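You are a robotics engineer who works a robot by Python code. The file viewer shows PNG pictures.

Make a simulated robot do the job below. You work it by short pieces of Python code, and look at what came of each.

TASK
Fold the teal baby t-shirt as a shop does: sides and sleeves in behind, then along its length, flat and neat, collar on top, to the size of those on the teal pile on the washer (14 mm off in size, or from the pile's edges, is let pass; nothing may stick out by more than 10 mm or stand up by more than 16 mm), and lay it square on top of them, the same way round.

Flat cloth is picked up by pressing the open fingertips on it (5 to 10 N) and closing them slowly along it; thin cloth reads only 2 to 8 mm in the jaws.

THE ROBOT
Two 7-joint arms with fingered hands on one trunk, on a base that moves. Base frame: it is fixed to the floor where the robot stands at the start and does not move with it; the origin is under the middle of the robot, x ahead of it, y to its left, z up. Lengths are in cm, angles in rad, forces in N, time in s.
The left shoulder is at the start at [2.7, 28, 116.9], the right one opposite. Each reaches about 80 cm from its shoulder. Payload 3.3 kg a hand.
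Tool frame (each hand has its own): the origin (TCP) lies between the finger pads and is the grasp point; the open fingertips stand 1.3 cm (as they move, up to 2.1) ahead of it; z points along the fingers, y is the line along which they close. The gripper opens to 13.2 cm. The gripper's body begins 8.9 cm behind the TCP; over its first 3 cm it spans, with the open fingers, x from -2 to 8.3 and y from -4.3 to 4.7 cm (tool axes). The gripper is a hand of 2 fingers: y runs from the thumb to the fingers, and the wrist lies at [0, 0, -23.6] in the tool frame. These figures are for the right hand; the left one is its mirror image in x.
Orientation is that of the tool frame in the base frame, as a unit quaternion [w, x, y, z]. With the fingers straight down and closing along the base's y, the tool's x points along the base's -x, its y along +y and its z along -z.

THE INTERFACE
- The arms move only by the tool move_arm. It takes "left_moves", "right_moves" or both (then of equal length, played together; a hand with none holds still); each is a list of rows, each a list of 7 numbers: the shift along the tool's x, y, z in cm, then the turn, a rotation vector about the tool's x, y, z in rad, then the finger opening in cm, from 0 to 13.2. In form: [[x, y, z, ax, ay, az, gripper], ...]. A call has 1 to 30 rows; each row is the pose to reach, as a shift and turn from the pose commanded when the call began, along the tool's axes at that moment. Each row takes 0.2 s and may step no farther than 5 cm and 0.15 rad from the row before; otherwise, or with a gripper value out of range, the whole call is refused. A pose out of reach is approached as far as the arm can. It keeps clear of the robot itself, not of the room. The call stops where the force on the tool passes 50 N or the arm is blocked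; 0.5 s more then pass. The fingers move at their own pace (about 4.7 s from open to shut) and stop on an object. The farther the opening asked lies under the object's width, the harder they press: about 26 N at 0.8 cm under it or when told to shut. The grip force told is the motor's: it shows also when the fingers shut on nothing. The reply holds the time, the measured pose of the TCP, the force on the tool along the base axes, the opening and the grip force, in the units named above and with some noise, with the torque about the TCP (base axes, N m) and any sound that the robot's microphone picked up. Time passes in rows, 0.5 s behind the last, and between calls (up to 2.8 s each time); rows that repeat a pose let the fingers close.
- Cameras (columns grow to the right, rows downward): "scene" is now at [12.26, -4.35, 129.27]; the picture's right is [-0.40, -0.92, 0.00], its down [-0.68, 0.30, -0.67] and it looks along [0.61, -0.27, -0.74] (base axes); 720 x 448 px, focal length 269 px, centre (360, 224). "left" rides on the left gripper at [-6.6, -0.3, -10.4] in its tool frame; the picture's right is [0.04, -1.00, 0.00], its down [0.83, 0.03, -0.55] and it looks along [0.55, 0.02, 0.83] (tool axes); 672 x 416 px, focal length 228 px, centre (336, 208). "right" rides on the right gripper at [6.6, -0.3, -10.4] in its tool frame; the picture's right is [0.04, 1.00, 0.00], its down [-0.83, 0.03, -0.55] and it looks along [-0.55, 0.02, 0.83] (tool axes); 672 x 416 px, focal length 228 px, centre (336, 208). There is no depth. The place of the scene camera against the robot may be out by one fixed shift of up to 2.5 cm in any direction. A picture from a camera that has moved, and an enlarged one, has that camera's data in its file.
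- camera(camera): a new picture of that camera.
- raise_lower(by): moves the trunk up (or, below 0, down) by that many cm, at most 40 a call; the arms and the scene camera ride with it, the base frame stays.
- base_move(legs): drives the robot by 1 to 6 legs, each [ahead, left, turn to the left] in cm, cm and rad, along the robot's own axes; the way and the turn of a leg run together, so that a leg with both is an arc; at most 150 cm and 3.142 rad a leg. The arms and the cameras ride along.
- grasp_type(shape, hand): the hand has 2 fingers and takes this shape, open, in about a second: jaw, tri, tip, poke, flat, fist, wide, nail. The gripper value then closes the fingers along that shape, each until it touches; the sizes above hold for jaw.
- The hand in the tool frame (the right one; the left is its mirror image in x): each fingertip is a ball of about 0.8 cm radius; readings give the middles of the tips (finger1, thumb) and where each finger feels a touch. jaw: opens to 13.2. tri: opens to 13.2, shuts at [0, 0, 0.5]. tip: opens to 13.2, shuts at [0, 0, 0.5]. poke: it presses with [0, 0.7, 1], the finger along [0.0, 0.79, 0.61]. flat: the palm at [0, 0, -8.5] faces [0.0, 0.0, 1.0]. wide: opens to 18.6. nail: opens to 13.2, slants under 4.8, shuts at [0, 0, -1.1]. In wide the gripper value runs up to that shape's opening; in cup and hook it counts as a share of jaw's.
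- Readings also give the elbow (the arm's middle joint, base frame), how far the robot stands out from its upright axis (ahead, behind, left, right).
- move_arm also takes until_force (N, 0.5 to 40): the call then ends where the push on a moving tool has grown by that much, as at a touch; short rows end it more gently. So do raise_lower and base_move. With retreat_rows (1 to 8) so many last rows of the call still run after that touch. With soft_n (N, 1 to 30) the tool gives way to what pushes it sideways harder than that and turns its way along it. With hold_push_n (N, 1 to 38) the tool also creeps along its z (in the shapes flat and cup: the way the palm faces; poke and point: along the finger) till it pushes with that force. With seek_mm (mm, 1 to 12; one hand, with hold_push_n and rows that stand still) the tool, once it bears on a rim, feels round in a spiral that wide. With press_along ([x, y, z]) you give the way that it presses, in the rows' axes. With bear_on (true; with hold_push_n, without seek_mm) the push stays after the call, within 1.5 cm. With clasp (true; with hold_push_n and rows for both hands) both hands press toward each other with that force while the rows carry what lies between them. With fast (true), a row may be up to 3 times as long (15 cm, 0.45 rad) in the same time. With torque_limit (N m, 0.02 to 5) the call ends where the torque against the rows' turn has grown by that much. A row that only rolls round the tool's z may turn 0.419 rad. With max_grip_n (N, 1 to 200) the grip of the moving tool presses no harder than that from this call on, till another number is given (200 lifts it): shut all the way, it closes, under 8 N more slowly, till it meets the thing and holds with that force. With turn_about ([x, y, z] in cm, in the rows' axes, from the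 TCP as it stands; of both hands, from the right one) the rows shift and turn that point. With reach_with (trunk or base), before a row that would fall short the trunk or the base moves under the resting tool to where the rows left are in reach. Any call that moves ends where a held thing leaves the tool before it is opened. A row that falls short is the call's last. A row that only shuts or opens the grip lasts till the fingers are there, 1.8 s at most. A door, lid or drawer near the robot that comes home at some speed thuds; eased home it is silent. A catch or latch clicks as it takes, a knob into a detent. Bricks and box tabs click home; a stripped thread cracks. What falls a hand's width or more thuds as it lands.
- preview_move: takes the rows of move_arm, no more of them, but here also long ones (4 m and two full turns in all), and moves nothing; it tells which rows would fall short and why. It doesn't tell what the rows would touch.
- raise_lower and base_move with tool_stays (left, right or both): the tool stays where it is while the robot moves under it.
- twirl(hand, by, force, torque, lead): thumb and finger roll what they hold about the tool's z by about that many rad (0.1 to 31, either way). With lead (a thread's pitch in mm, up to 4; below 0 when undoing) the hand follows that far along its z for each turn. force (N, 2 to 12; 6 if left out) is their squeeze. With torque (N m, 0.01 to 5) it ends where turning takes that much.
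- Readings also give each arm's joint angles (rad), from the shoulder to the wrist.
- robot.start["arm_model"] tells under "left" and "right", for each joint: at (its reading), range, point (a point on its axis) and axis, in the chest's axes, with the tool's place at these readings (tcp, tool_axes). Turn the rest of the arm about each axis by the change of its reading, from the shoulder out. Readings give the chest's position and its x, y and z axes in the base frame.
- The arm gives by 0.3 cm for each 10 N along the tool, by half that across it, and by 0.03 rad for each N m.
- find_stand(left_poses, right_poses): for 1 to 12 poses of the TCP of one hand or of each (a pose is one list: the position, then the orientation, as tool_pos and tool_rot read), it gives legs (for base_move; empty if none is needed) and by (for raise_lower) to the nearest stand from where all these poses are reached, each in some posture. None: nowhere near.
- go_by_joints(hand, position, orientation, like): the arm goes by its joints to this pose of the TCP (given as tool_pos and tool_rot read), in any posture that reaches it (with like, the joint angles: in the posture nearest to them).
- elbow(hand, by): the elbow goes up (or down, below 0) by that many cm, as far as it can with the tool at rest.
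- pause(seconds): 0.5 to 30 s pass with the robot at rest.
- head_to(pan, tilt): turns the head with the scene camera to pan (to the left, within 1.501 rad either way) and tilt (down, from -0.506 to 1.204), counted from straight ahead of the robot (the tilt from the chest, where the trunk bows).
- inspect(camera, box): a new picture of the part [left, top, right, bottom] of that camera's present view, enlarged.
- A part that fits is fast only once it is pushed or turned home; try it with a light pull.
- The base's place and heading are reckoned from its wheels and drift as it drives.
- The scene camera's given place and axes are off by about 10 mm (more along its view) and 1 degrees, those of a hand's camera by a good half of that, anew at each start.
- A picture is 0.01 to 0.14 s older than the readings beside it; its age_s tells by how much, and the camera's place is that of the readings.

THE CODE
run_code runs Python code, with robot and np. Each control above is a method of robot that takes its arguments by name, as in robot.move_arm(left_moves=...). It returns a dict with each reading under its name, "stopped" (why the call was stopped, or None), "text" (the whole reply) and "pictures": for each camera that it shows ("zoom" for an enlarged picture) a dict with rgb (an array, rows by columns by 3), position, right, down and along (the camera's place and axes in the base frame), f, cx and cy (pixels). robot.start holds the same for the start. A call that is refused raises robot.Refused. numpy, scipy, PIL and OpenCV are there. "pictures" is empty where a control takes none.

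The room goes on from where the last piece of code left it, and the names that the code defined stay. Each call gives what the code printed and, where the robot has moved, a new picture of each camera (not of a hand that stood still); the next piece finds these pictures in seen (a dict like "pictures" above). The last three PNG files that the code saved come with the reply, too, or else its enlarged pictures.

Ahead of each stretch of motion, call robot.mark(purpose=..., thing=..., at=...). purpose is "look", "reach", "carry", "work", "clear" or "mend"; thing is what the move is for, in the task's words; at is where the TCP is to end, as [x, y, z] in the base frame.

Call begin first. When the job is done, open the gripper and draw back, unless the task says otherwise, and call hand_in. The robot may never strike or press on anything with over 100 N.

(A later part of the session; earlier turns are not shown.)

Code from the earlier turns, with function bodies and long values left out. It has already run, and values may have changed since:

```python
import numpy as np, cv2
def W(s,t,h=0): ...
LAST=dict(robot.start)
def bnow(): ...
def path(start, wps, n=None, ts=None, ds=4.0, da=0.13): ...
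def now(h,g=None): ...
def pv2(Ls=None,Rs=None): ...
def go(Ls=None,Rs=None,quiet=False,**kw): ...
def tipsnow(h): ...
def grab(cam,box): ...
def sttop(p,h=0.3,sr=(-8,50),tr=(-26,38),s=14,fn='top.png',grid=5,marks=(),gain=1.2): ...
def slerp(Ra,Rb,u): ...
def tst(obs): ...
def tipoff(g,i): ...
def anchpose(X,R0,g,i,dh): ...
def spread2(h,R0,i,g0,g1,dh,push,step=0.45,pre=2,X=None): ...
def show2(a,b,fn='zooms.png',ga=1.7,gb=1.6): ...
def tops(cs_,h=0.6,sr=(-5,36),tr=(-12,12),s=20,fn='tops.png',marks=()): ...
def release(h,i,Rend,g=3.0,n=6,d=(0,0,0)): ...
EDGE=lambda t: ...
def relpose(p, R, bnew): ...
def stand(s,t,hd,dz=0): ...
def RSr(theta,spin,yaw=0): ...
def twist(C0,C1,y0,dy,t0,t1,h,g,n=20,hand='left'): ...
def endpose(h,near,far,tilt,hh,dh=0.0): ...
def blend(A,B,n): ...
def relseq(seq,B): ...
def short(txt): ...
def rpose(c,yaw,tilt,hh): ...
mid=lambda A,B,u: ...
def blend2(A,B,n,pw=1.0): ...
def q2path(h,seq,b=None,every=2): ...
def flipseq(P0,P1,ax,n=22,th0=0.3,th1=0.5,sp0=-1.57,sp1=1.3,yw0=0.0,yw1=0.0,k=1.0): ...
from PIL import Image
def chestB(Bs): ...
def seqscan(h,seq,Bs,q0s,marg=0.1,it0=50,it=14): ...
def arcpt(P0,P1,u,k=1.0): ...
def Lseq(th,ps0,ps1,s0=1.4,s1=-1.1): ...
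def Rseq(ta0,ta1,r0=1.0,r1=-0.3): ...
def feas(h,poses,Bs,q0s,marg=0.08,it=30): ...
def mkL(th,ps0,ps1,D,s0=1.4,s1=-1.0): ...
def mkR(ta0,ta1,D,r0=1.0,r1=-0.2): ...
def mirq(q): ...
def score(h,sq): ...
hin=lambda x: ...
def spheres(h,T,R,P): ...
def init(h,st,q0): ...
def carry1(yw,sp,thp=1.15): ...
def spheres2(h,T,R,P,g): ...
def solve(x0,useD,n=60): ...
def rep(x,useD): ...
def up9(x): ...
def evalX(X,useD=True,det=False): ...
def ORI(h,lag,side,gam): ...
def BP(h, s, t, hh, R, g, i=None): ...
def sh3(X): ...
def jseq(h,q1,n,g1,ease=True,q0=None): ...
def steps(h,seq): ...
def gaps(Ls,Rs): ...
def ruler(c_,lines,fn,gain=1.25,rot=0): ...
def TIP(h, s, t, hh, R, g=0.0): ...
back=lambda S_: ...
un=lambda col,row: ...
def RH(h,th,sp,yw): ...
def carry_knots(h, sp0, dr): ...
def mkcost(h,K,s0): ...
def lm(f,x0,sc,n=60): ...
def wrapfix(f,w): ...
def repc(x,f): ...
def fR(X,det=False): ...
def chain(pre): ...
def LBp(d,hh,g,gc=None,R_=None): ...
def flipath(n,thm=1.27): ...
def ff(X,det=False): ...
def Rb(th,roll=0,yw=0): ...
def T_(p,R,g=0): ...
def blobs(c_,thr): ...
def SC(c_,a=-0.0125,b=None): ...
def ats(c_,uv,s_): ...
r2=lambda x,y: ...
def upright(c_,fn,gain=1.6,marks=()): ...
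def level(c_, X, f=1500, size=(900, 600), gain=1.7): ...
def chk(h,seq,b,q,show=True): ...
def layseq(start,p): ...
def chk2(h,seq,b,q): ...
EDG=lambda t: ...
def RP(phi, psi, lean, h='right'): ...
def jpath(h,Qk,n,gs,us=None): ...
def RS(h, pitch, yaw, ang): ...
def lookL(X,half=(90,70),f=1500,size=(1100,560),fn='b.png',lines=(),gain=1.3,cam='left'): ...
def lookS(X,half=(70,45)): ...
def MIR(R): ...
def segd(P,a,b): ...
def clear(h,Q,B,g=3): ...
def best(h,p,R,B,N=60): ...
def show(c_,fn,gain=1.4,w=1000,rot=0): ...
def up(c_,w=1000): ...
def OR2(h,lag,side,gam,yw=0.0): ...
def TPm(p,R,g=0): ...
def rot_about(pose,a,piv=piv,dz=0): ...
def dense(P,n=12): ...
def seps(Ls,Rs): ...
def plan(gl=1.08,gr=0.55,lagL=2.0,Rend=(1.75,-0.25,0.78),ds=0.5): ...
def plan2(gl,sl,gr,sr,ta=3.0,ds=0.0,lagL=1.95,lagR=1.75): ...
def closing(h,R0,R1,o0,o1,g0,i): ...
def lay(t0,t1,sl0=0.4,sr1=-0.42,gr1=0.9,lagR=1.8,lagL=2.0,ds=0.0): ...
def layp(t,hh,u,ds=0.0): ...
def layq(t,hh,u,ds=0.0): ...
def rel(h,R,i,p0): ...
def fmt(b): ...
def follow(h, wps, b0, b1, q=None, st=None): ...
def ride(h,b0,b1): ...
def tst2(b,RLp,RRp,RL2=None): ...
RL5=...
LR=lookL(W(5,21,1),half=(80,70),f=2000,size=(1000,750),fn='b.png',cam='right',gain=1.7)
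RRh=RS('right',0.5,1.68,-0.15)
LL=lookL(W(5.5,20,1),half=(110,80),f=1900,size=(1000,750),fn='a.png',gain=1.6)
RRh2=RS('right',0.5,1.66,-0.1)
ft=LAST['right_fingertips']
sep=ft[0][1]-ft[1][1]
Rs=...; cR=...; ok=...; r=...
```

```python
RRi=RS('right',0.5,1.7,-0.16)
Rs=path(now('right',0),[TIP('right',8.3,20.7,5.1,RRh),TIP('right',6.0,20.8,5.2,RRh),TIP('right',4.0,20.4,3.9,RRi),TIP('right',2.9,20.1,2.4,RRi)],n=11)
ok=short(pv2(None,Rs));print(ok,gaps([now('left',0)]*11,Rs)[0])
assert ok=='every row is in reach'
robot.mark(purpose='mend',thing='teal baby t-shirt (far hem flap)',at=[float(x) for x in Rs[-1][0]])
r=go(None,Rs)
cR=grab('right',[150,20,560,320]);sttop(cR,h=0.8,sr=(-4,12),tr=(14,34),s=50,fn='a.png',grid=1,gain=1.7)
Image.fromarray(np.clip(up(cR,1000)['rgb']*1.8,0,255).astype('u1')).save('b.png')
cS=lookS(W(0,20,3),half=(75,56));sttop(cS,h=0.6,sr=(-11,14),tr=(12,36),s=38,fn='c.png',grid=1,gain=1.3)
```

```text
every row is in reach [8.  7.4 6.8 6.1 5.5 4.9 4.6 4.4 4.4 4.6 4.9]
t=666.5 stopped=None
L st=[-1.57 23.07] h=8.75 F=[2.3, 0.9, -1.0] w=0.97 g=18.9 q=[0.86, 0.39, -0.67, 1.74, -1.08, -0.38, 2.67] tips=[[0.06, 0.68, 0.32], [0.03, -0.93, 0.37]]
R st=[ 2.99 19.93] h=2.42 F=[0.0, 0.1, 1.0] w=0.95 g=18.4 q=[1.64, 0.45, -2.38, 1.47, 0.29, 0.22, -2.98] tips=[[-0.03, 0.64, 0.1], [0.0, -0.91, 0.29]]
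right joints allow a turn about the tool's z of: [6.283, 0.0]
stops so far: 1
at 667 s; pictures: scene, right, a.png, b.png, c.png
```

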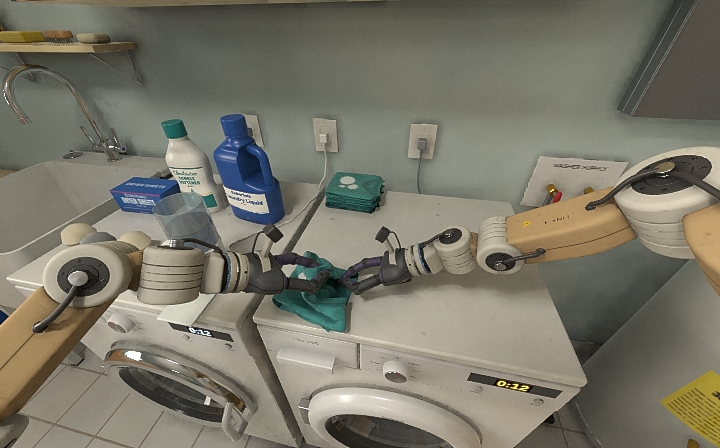

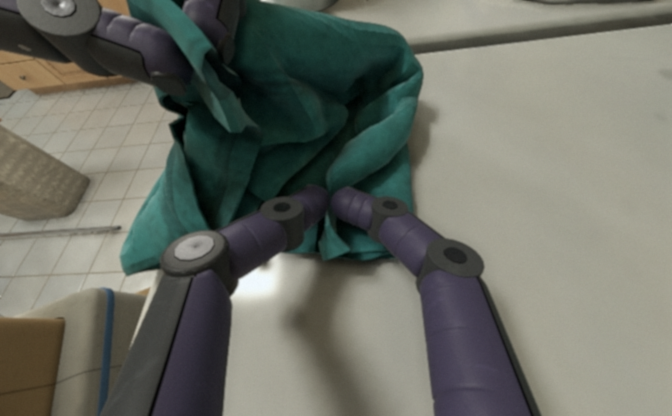

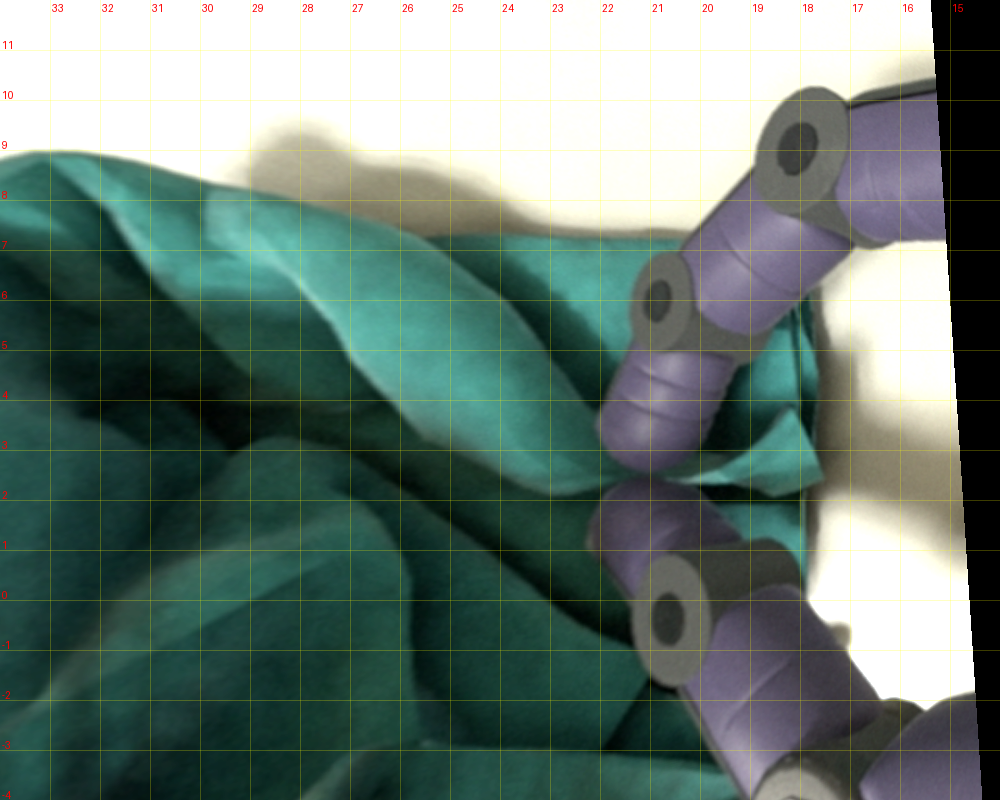

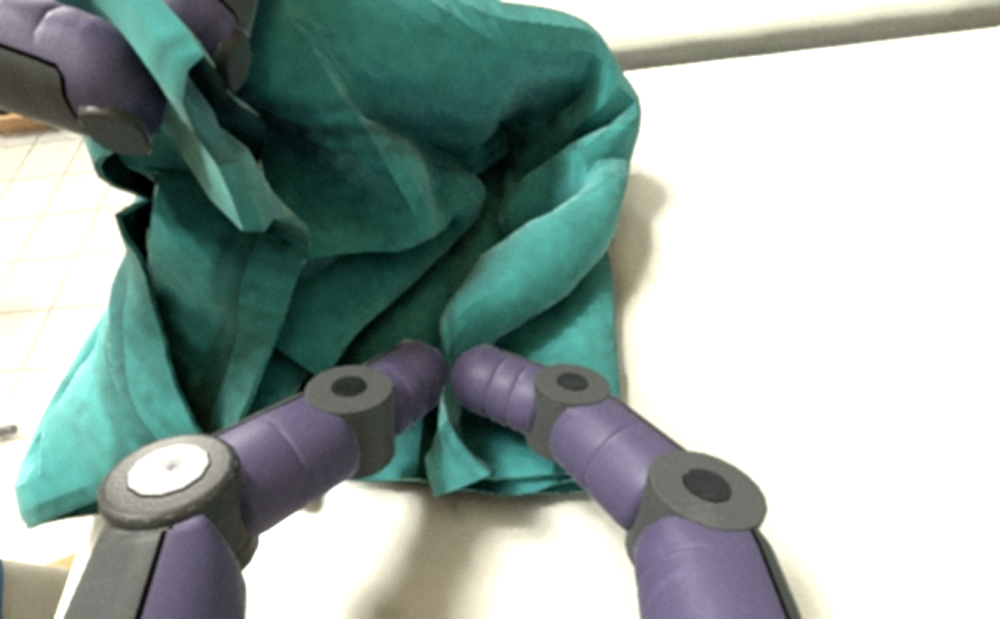

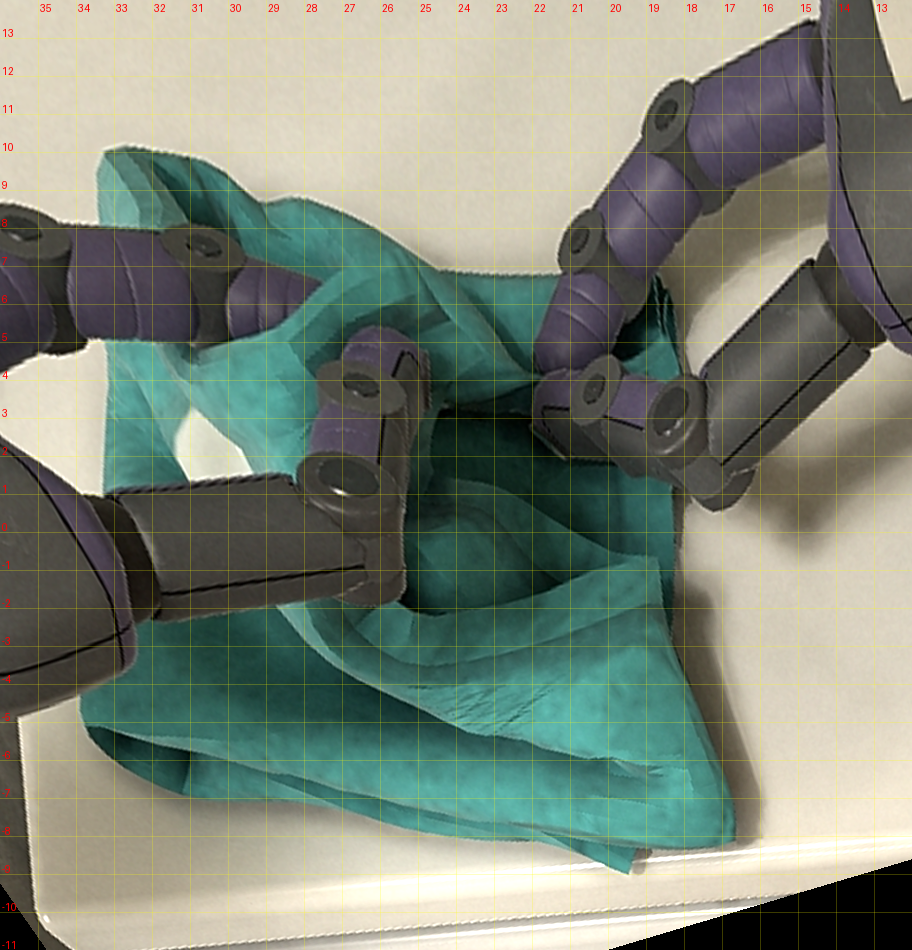

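```python
Rs=[TIP('right',2.8,20.15,1.9,RRi),TIP('right',2.75,20.2,1.5,RRi)]
Rs+=[BP('right',3.5,20.2,1.35,RRi,0.4,0)[:2]+(1.3,),BP('right',3.55,20.2,1.35,RRi,1.3,0)[:2]+(1.8,),BP('right',3.6,20.2,1.4,RRi,1.8,0),BP('right',3.8,20.2,2.2,RRi,1.8,0),BP('right',4.4,20.2,3.2,RRi,1.8,0)]
r=go(None,Rs);print([sh3(x) for x in tipsnow('right')])
cR=grab('right',[150,20,560,320]);sttop(cR,h=0.8,sr=(-4,12),tr=(14,34),s=50,fn='a.png',grid=1,gain=1.7)
Image.fromarray(np.clip(up(cR,1000)['rgb']*1.8,0,255).astype('u1')).save('b.png')
LL=lookL(W(5.5,24,1),half=(110,90),f=1500,size=(1000,750),fn='c.png',gain=1.6)
```

```text
t=671.8 stopped=None
L st=[-1.57 23.07] h=8.75 F=[2.4, 0.8, -1.0] w=0.97 g=17.9 q=[0.86, 0.39, -0.67, 1.74, -1.08, -0.38, 2.67] tips=[[0.06, 0.68, 0.32], [0.03, -0.93, 0.37]]
R st=[ 2.84 19.66] h=3.67 F=[-0.1, 0.2, 0.6] w=1.67 g=0.1 q=[1.68, 0.47, -2.37, 1.52, 0.28, 0.21, -2.98] tips=[[-0.06, 1.76, 0.52], [-0.02, -1.85, 0.47]]
right joints allow a turn about the tool's z of: [6.283, 0.0]
stops so far: 1
[array([ 4.52, 20.18,  3.13]), array([ 0.96, 19.97,  3.68])]
at 673 s; pictures: scene, right, a.png, b.png, c.png
```

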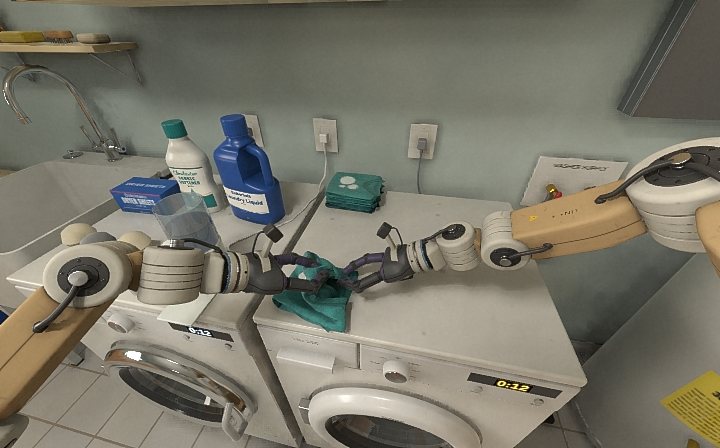

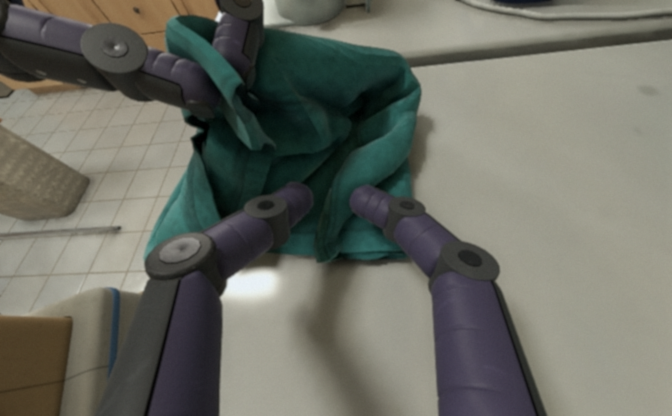

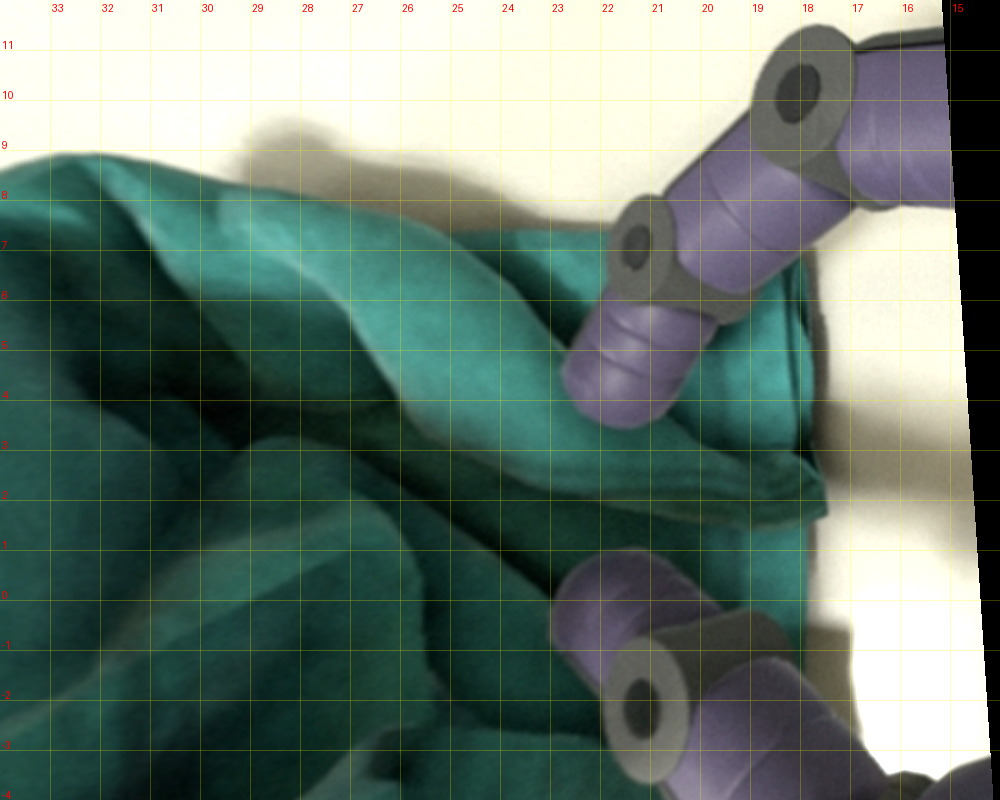

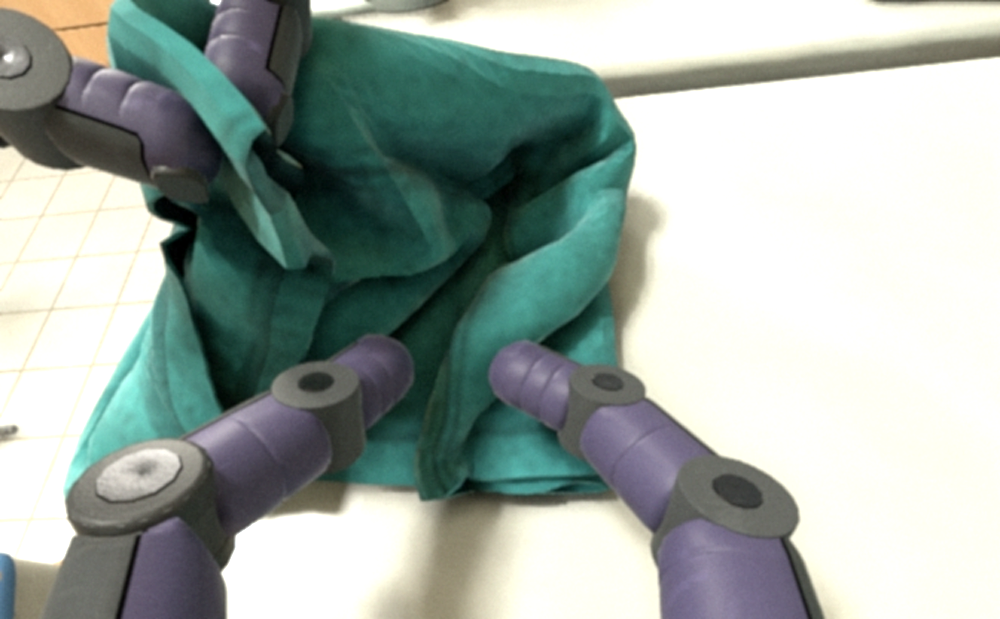

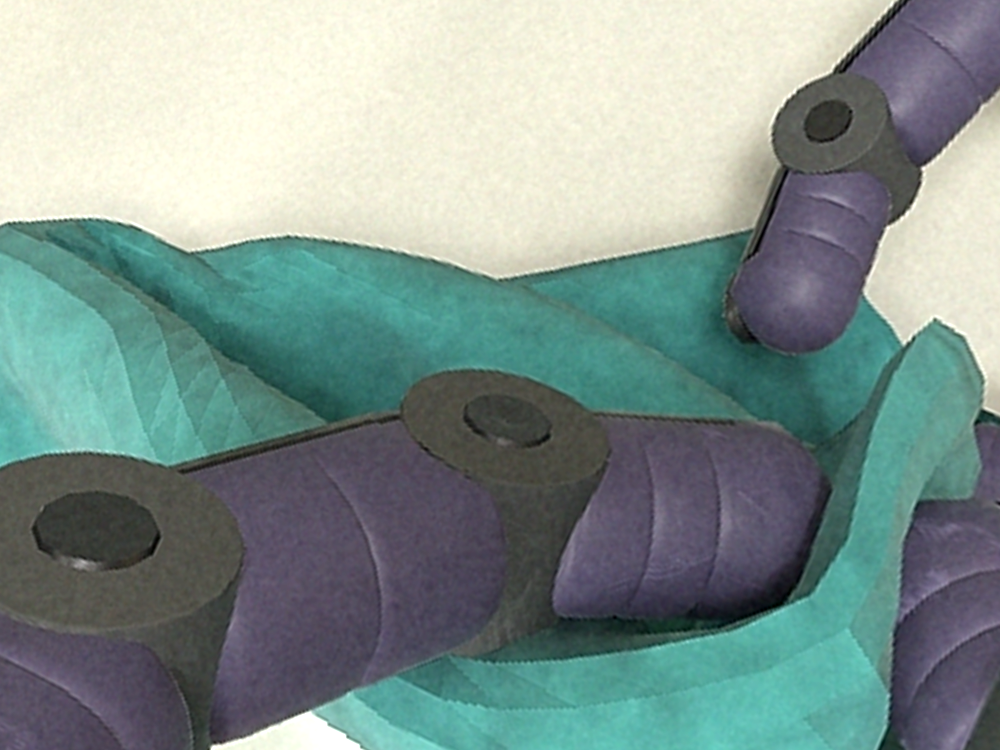

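```python
RRj=RS('right',0.5,1.66,-0.1)
Rs=path(now('right'),[T_((4.8,20.8,3.6),RRj,0.0),T_((5.8,22.3,3.3),RRj,0.0)],n=4)
Rs+=[T_(p_,RRj,0.0) for p_ in ((5.6,22.7,2.6),(5.2,23.1,2.0),(4.7,23.5,1.6),(4.2,23.9,1.4),(3.8,24.2,1.3),(3.8,24.2,1.3),(3.9,24.1,2.2),(4.4,23.0,3.4))]
ok=short(pv2(None,Rs));print(ok,gaps([now('left',0)]*len(Rs),Rs)[0])
assert ok=='every row is in reach'
r=go(None,Rs);print([sh3(x) for x in tipsnow('right')])
cR=grab('right',[170,40,580,340]);sttop(cR,h=0.8,sr=(-4,12),tr=(14,34),s=50,fn='a.png',grid=1,gain=1.7)
Image.fromarray(np.clip(up(cR,1000)['rgb']*1.8,0,255).astype('u1')).save('b.png')
LL=lookL(W(5.5,24,1),half=(110,90),f=1500,size=(1000,750),fn='c.png',gain=1.6)
```

```text
every row is in reach [4.4 4.7 4.8 4.8 4.8 4.7 4.6 4.3 4.  4.  3.5 3.4]
t=678.5 stopped=None
L st=[-1.56 23.09] h=8.72 F=[2.1, 0.4, -1.0] w=0.97 g=17.6 q=[0.86, 0.38, -0.67, 1.74, -1.08, -0.39, 2.68] tips=[[0.06, 0.68, 0.32], [0.03, -0.93, 0.37]]
R st=[ 4.46 22.63] h=3.62 F=[-0.1, 0.2, 0.8] w=0.00 g=17.8 q=[1.64, 0.39, -2.34, 1.39, 0.26, 0.22, -2.98] tips=[[-0.01, 0.56, 0.57], [0.0, -0.56, 0.39]]
right joints allow a turn about the tool's z of: [6.283, -0.175]
stops so far: 1
[array([ 4.97, 23.15,  3.29]), array([ 3.87, 22.94,  3.48])]
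at 679 s; pictures: scene, right, a.png, b.png, c.png
```

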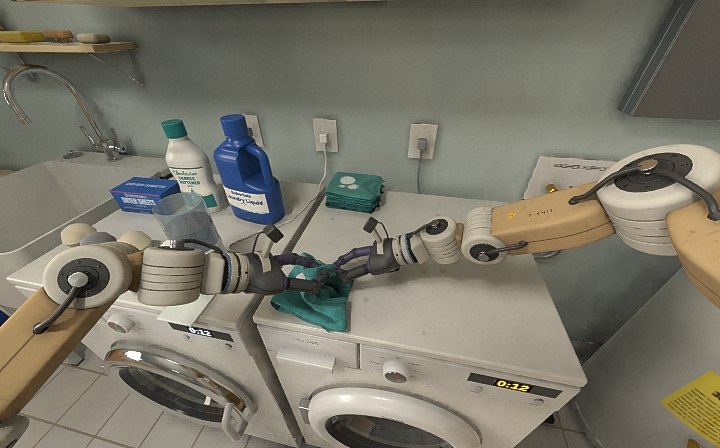

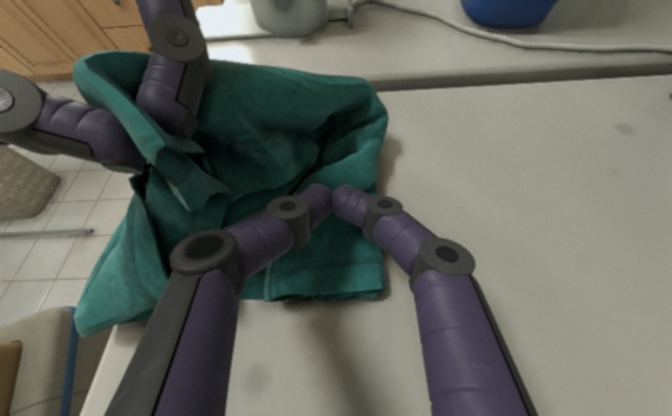

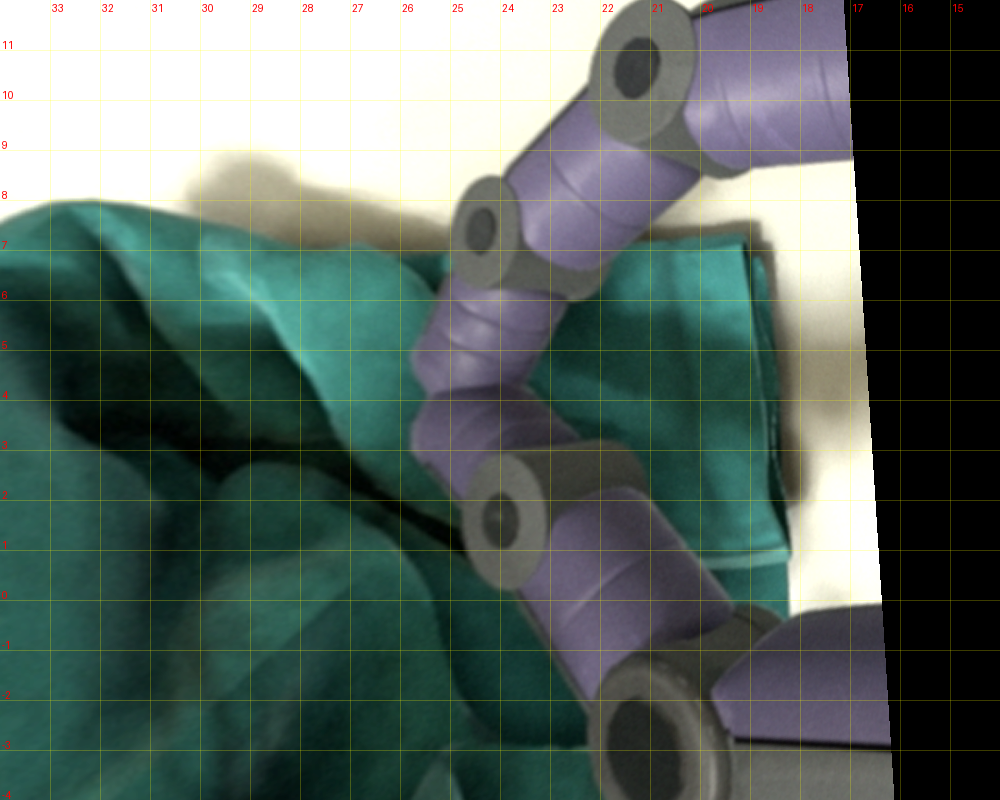

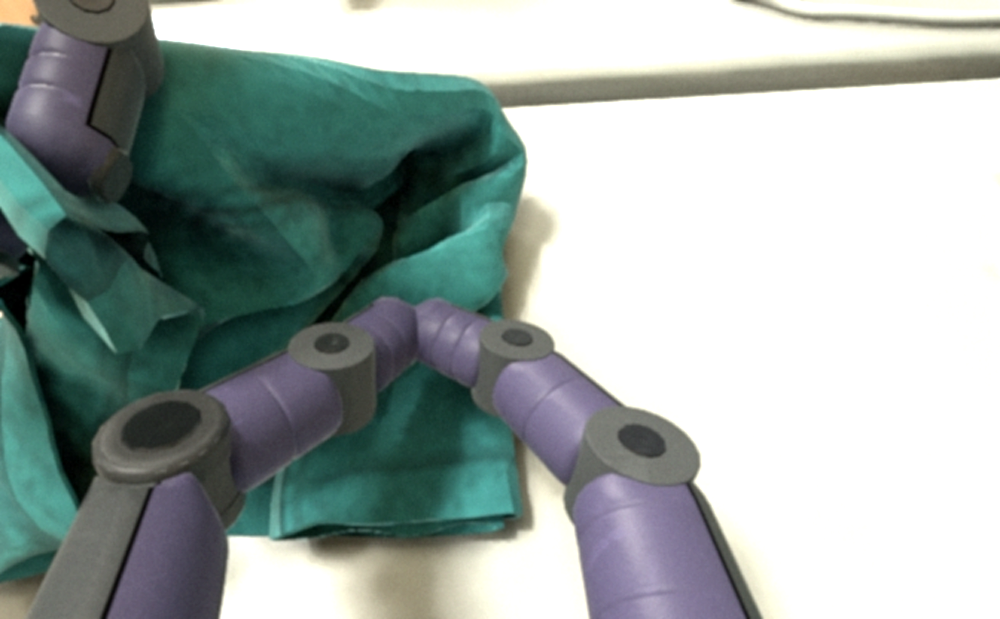

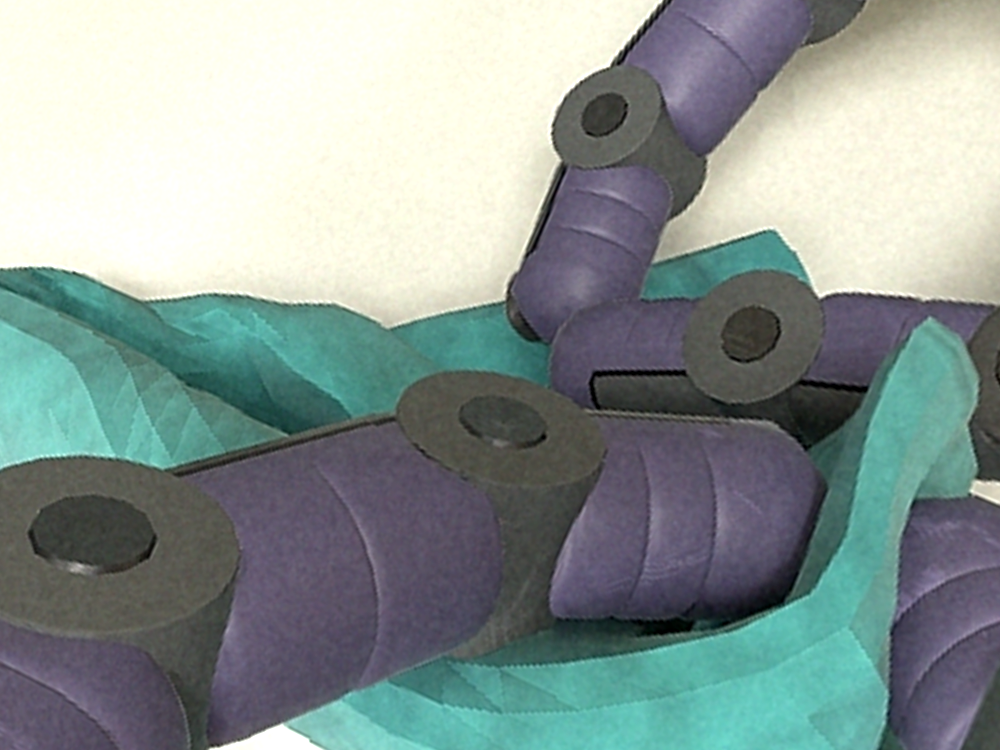

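```python
RL6=RS('left',0.7,-0.85,0)
Rs=path(now('right',0),[T_((7.5,17,3.8),RRj,1.3),T_((13.0,10.5,3.2),RS('right',0.45,1.75,-0.25),2.0)],n=7)
Ls=[now('left',0)]*4+path(now('left',0),[TIP('left',-0.3,21.7,6.8,RL5),TIP('left',1.3,19.9,5.0,slerp(RL5,RL6,0.5)),TIP('left',3.0,18.0,3.6,RL6),TIP('left',4.1,16.8,2.7,RL6)],n=10)
Rs=Rs+[Rs[-1]]*7
ok=short(pv2(Ls,Rs));Q=q2path('left',Ls);print(ok,Q[-1].round(2),clear('left',Q,bnow())[0].round(1),gaps(Ls,Rs)[0],steps('left',Ls),steps('right',Rs))
assert ok=='every row is in reach' and clear('left',Q,bnow())[0].min()>1.5
robot.mark(purpose='mend',thing='teal baby t-shirt (far shoulder, laid back)',at=[float(x) for x in Ls[-1][0]])
r=go(Ls,Rs)
LR=lookL(W(3,21,2),half=(130,100),f=1400,size=(1100,750),fn='b.png',cam='right',gain=1.7)
cL=grab('left',[150,130,600,416]);Image.fromarray(np.clip(up(cL,1000)['rgb']*1.4,0,255).astype('u1')).save('a.png')
cS=lookS(W(0,22,3),half=(70,52));cSk=up(cS,1100);Image.fromarray(np.clip(cSk['rgb']*1.3,0,255).astype('u1')).save('c.png')
```

```text
every row is in reach [ 1.09  0.07 -0.88  1.06 -1.05 -0.24  2.34] [4.9 4.9 4.9 4.9 4.6 4.4 4.2 4.1 4.2 4.5 5.  5.5 5.9 6.4] [ 4.9  6.7  8.4 10.2 11.1 12.2 13.6 12.8 12.  11.2 10.4  9.5  8.6  7.6] (np.float64(1.22), np.float64(0.038)) (np.float64(2.24), np.float64(0.037))
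t=685.9 stopped=None
L st=[ 4.03 16.98] h=2.91 F=[1.9, 0.6, -0.3] w=0.97 g=17.9 q=[1.09, 0.08, -0.87, 1.1, -1.07, -0.26, 2.36] tips=[[0.06, 0.68, 0.32], [0.03, -0.93, 0.37]]
R st=[13.02 10.06] h=3.40 F=[-0.3, 0.0, 0.7] w=1.88 g=0.1 q=[1.53, 0.61, -2.32, 1.05, 0.41, 0.76, -2.89] tips=[[0.02, 1.91, 0.55], [0.03, -1.8, 0.54]]
left joints allow a turn about the tool's z of: [6.283, -1.222]
right joints allow a turn about the tool's z of: [6.283, -0.349]
stops so far: 1
at 686 s; pictures: scene, right, left, b.png, a.png, c.png
```

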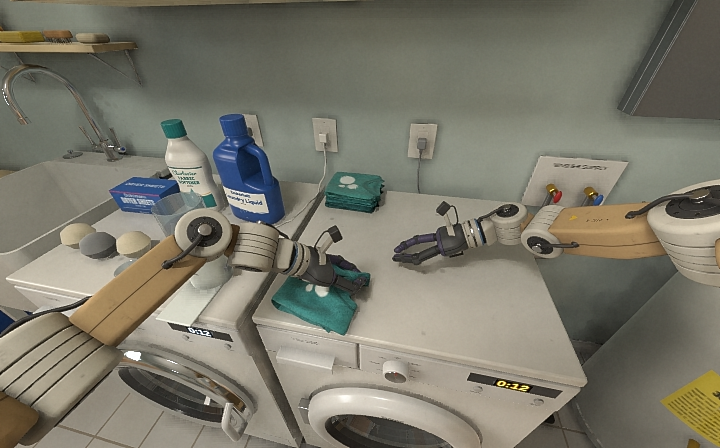

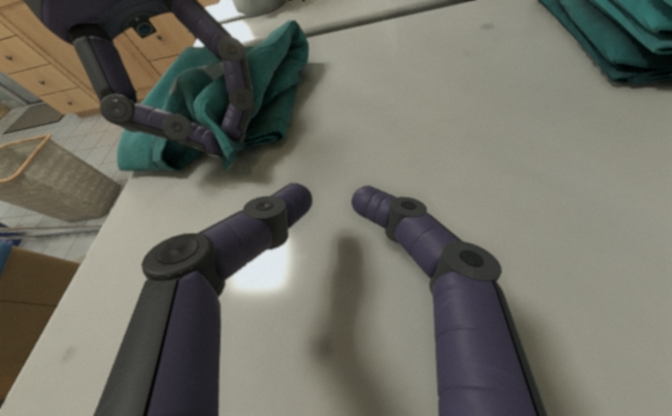

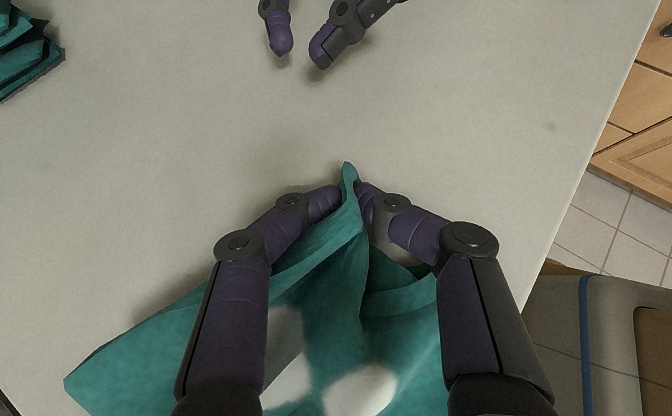

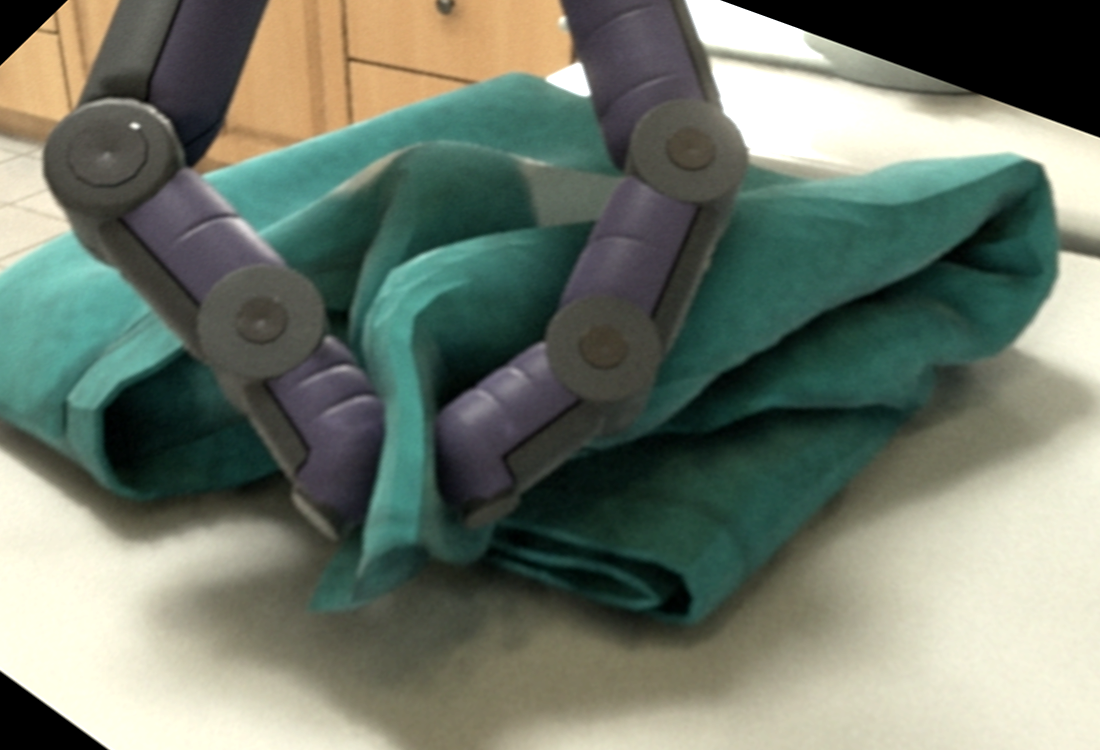

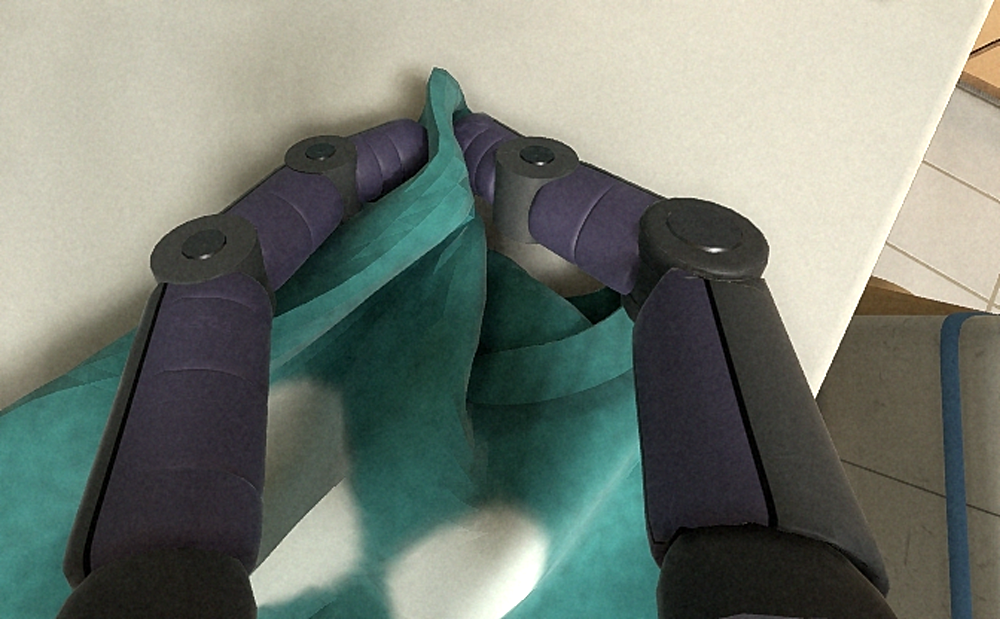

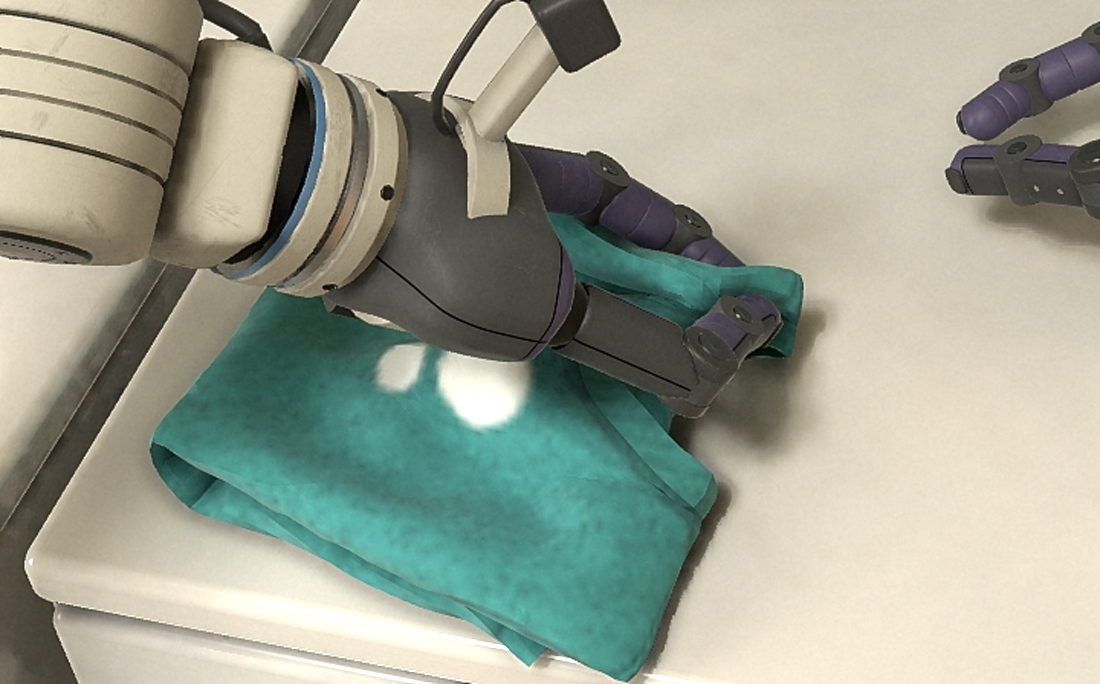

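```python
cS=lookS(W(-2,20,1),half=(62,46));cSk=up(cS,1100);Image.fromarray(np.clip(cSk['rgb']*1.4,0,255).astype('u1')).save('c.png')
sttop(cS,h=0.6,sr=(-12,10),tr=(11,36),s=40,fn='a.png',grid=1,gain=1.4)
LR=lookL(W(-3,17,1.5),half=(80,60),f=2500,size=(1100,700),fn='b.png',cam='right',gain=1.9)
```

```text
at 686 s; pictures: c.png, a.png, b.png
```

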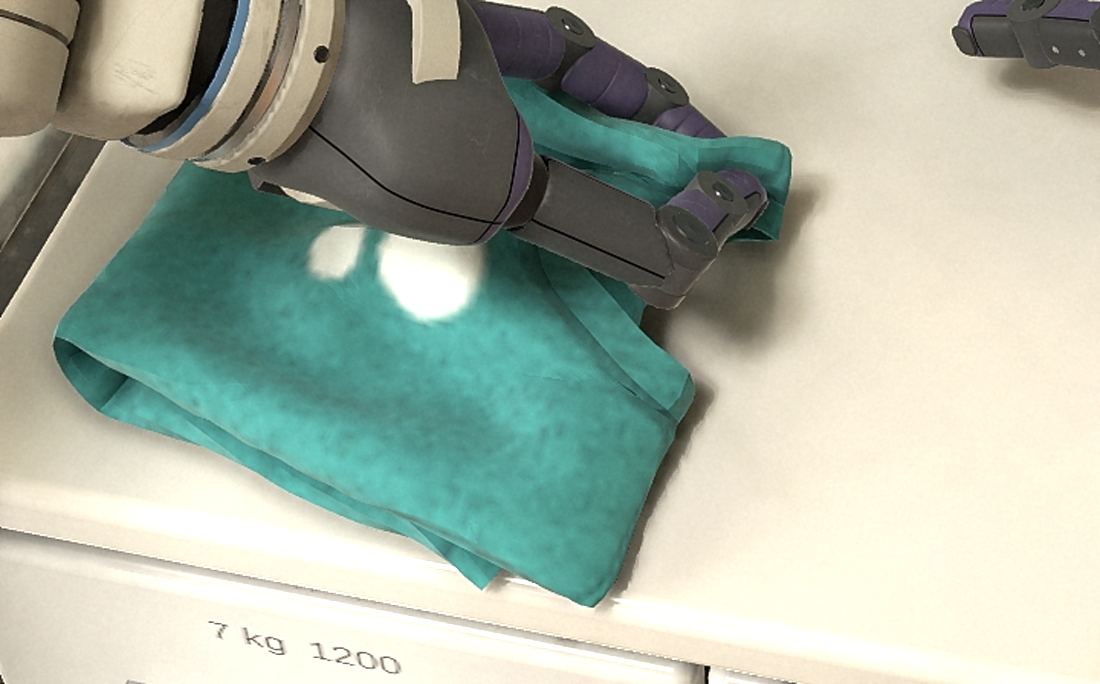

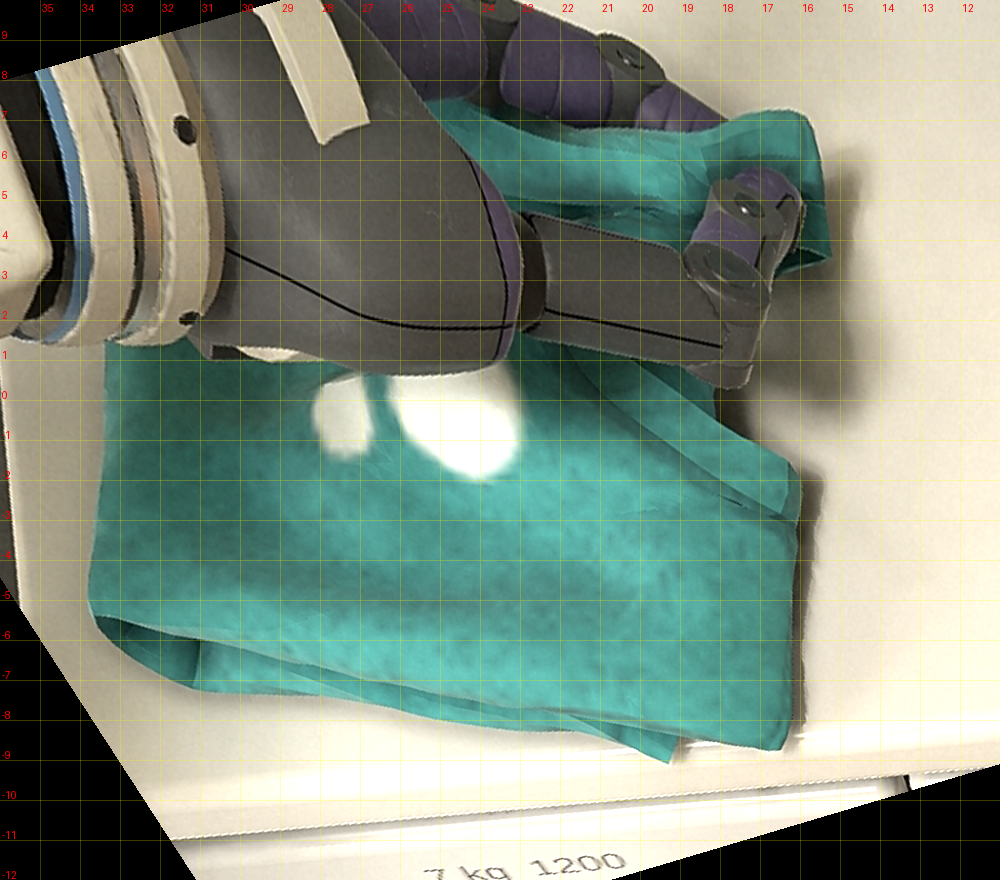

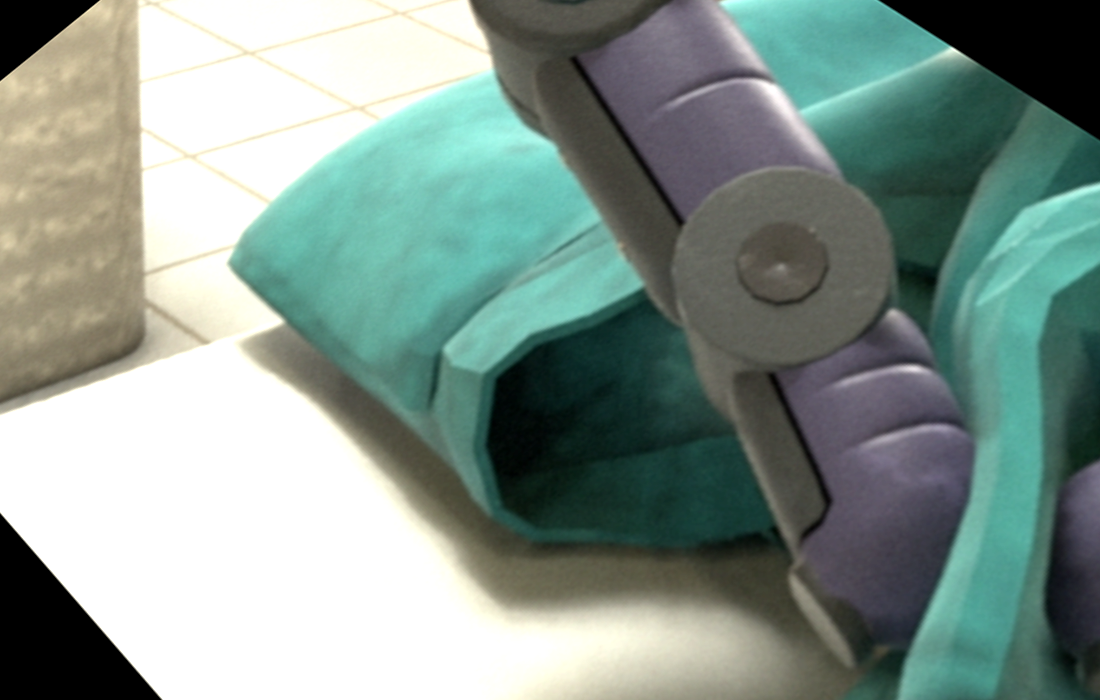

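```python
Ls=path(now('left',0),[TIP('left',4.35,16.4,2.1,RL6),TIP('left',4.5,16.2,1.55,RL6)],n=3)
i0=sh3(Ls[-1][0]+RL6@np.array(LAST['left_fingertips'][1]));print(i0)
Ls+=[BP('left',i0[0],i0[1],1.5,RL6,ge,1)[:2]+(gc,) for ge,gc in ((0.5,1.3),(1.2,1.9),(1.9,2.4),(2.4,2.4))]
Ls+=[BP('left',i0[0]-0.2,i0[1]-0.2,2.3,RL6,2.4,1),BP('left',i0[0],i0[1]-0.3,3.8,RL6,2.4,1),BP('left',i0[0]+0.5,i0[1],6.0,RL6,2.4,1)]
ok=short(pv2(Ls,None));Q=q2path('left',Ls);print(ok,Q[-1].round(2),clear('left',Q,bnow())[0].round(1))
assert ok=='every row is in reach'
r=go(Ls,None)
LR=lookL(W(2,20,2),half=(130,100),f=1500,size=(1100,750),fn='b.png',cam='right',gain=1.7)
cL=grab('left',[130,130,580,416]);Image.fromarray(np.clip(up(cL,1000)['rgb']*1.4,0,255).astype('u1')).save('a.png')
cS=lookS(W(0,22,2),half=(66,50));cSk=up(cS,1100);Image.fromarray(np.clip(cSk['rgb']*1.3,0,255).astype('u1')).save('c.png')
```

```text
[ 3.91 15.65  1.55]
every row is in reach [ 1.19  0.02 -0.86  0.96 -1.11 -0.22  2.36] [6.6 6.6 6.7 6.5 6.3 6.  5.8 6.1 6.3 6.5]
t=688.6 stopped=None
L st=[ 5.79 17.31] h=6.36 F=[2.1, 0.4, -0.5] w=2.24 g=0.1 q=[1.19, 0.03, -0.84, 0.99, -1.12, -0.23, 2.37] tips=[[0.05, 1.93, 0.57], [-0.04, -2.01, 0.51]]
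R st=[12.99 10.08] h=3.40 F=[-0.1, 0.0, 0.7] w=1.88 g=0.2 q=[1.54, 0.61, -2.33, 1.06, 0.41, 0.76, -2.89] tips=[[0.02, 1.91, 0.55], [0.03, -1.8, 0.54]]
left joints allow a turn about the tool's z of: [6.283, -1.222]
stops so far: 1
at 689 s; pictures: scene, left, b.png, a.png, c.png
```

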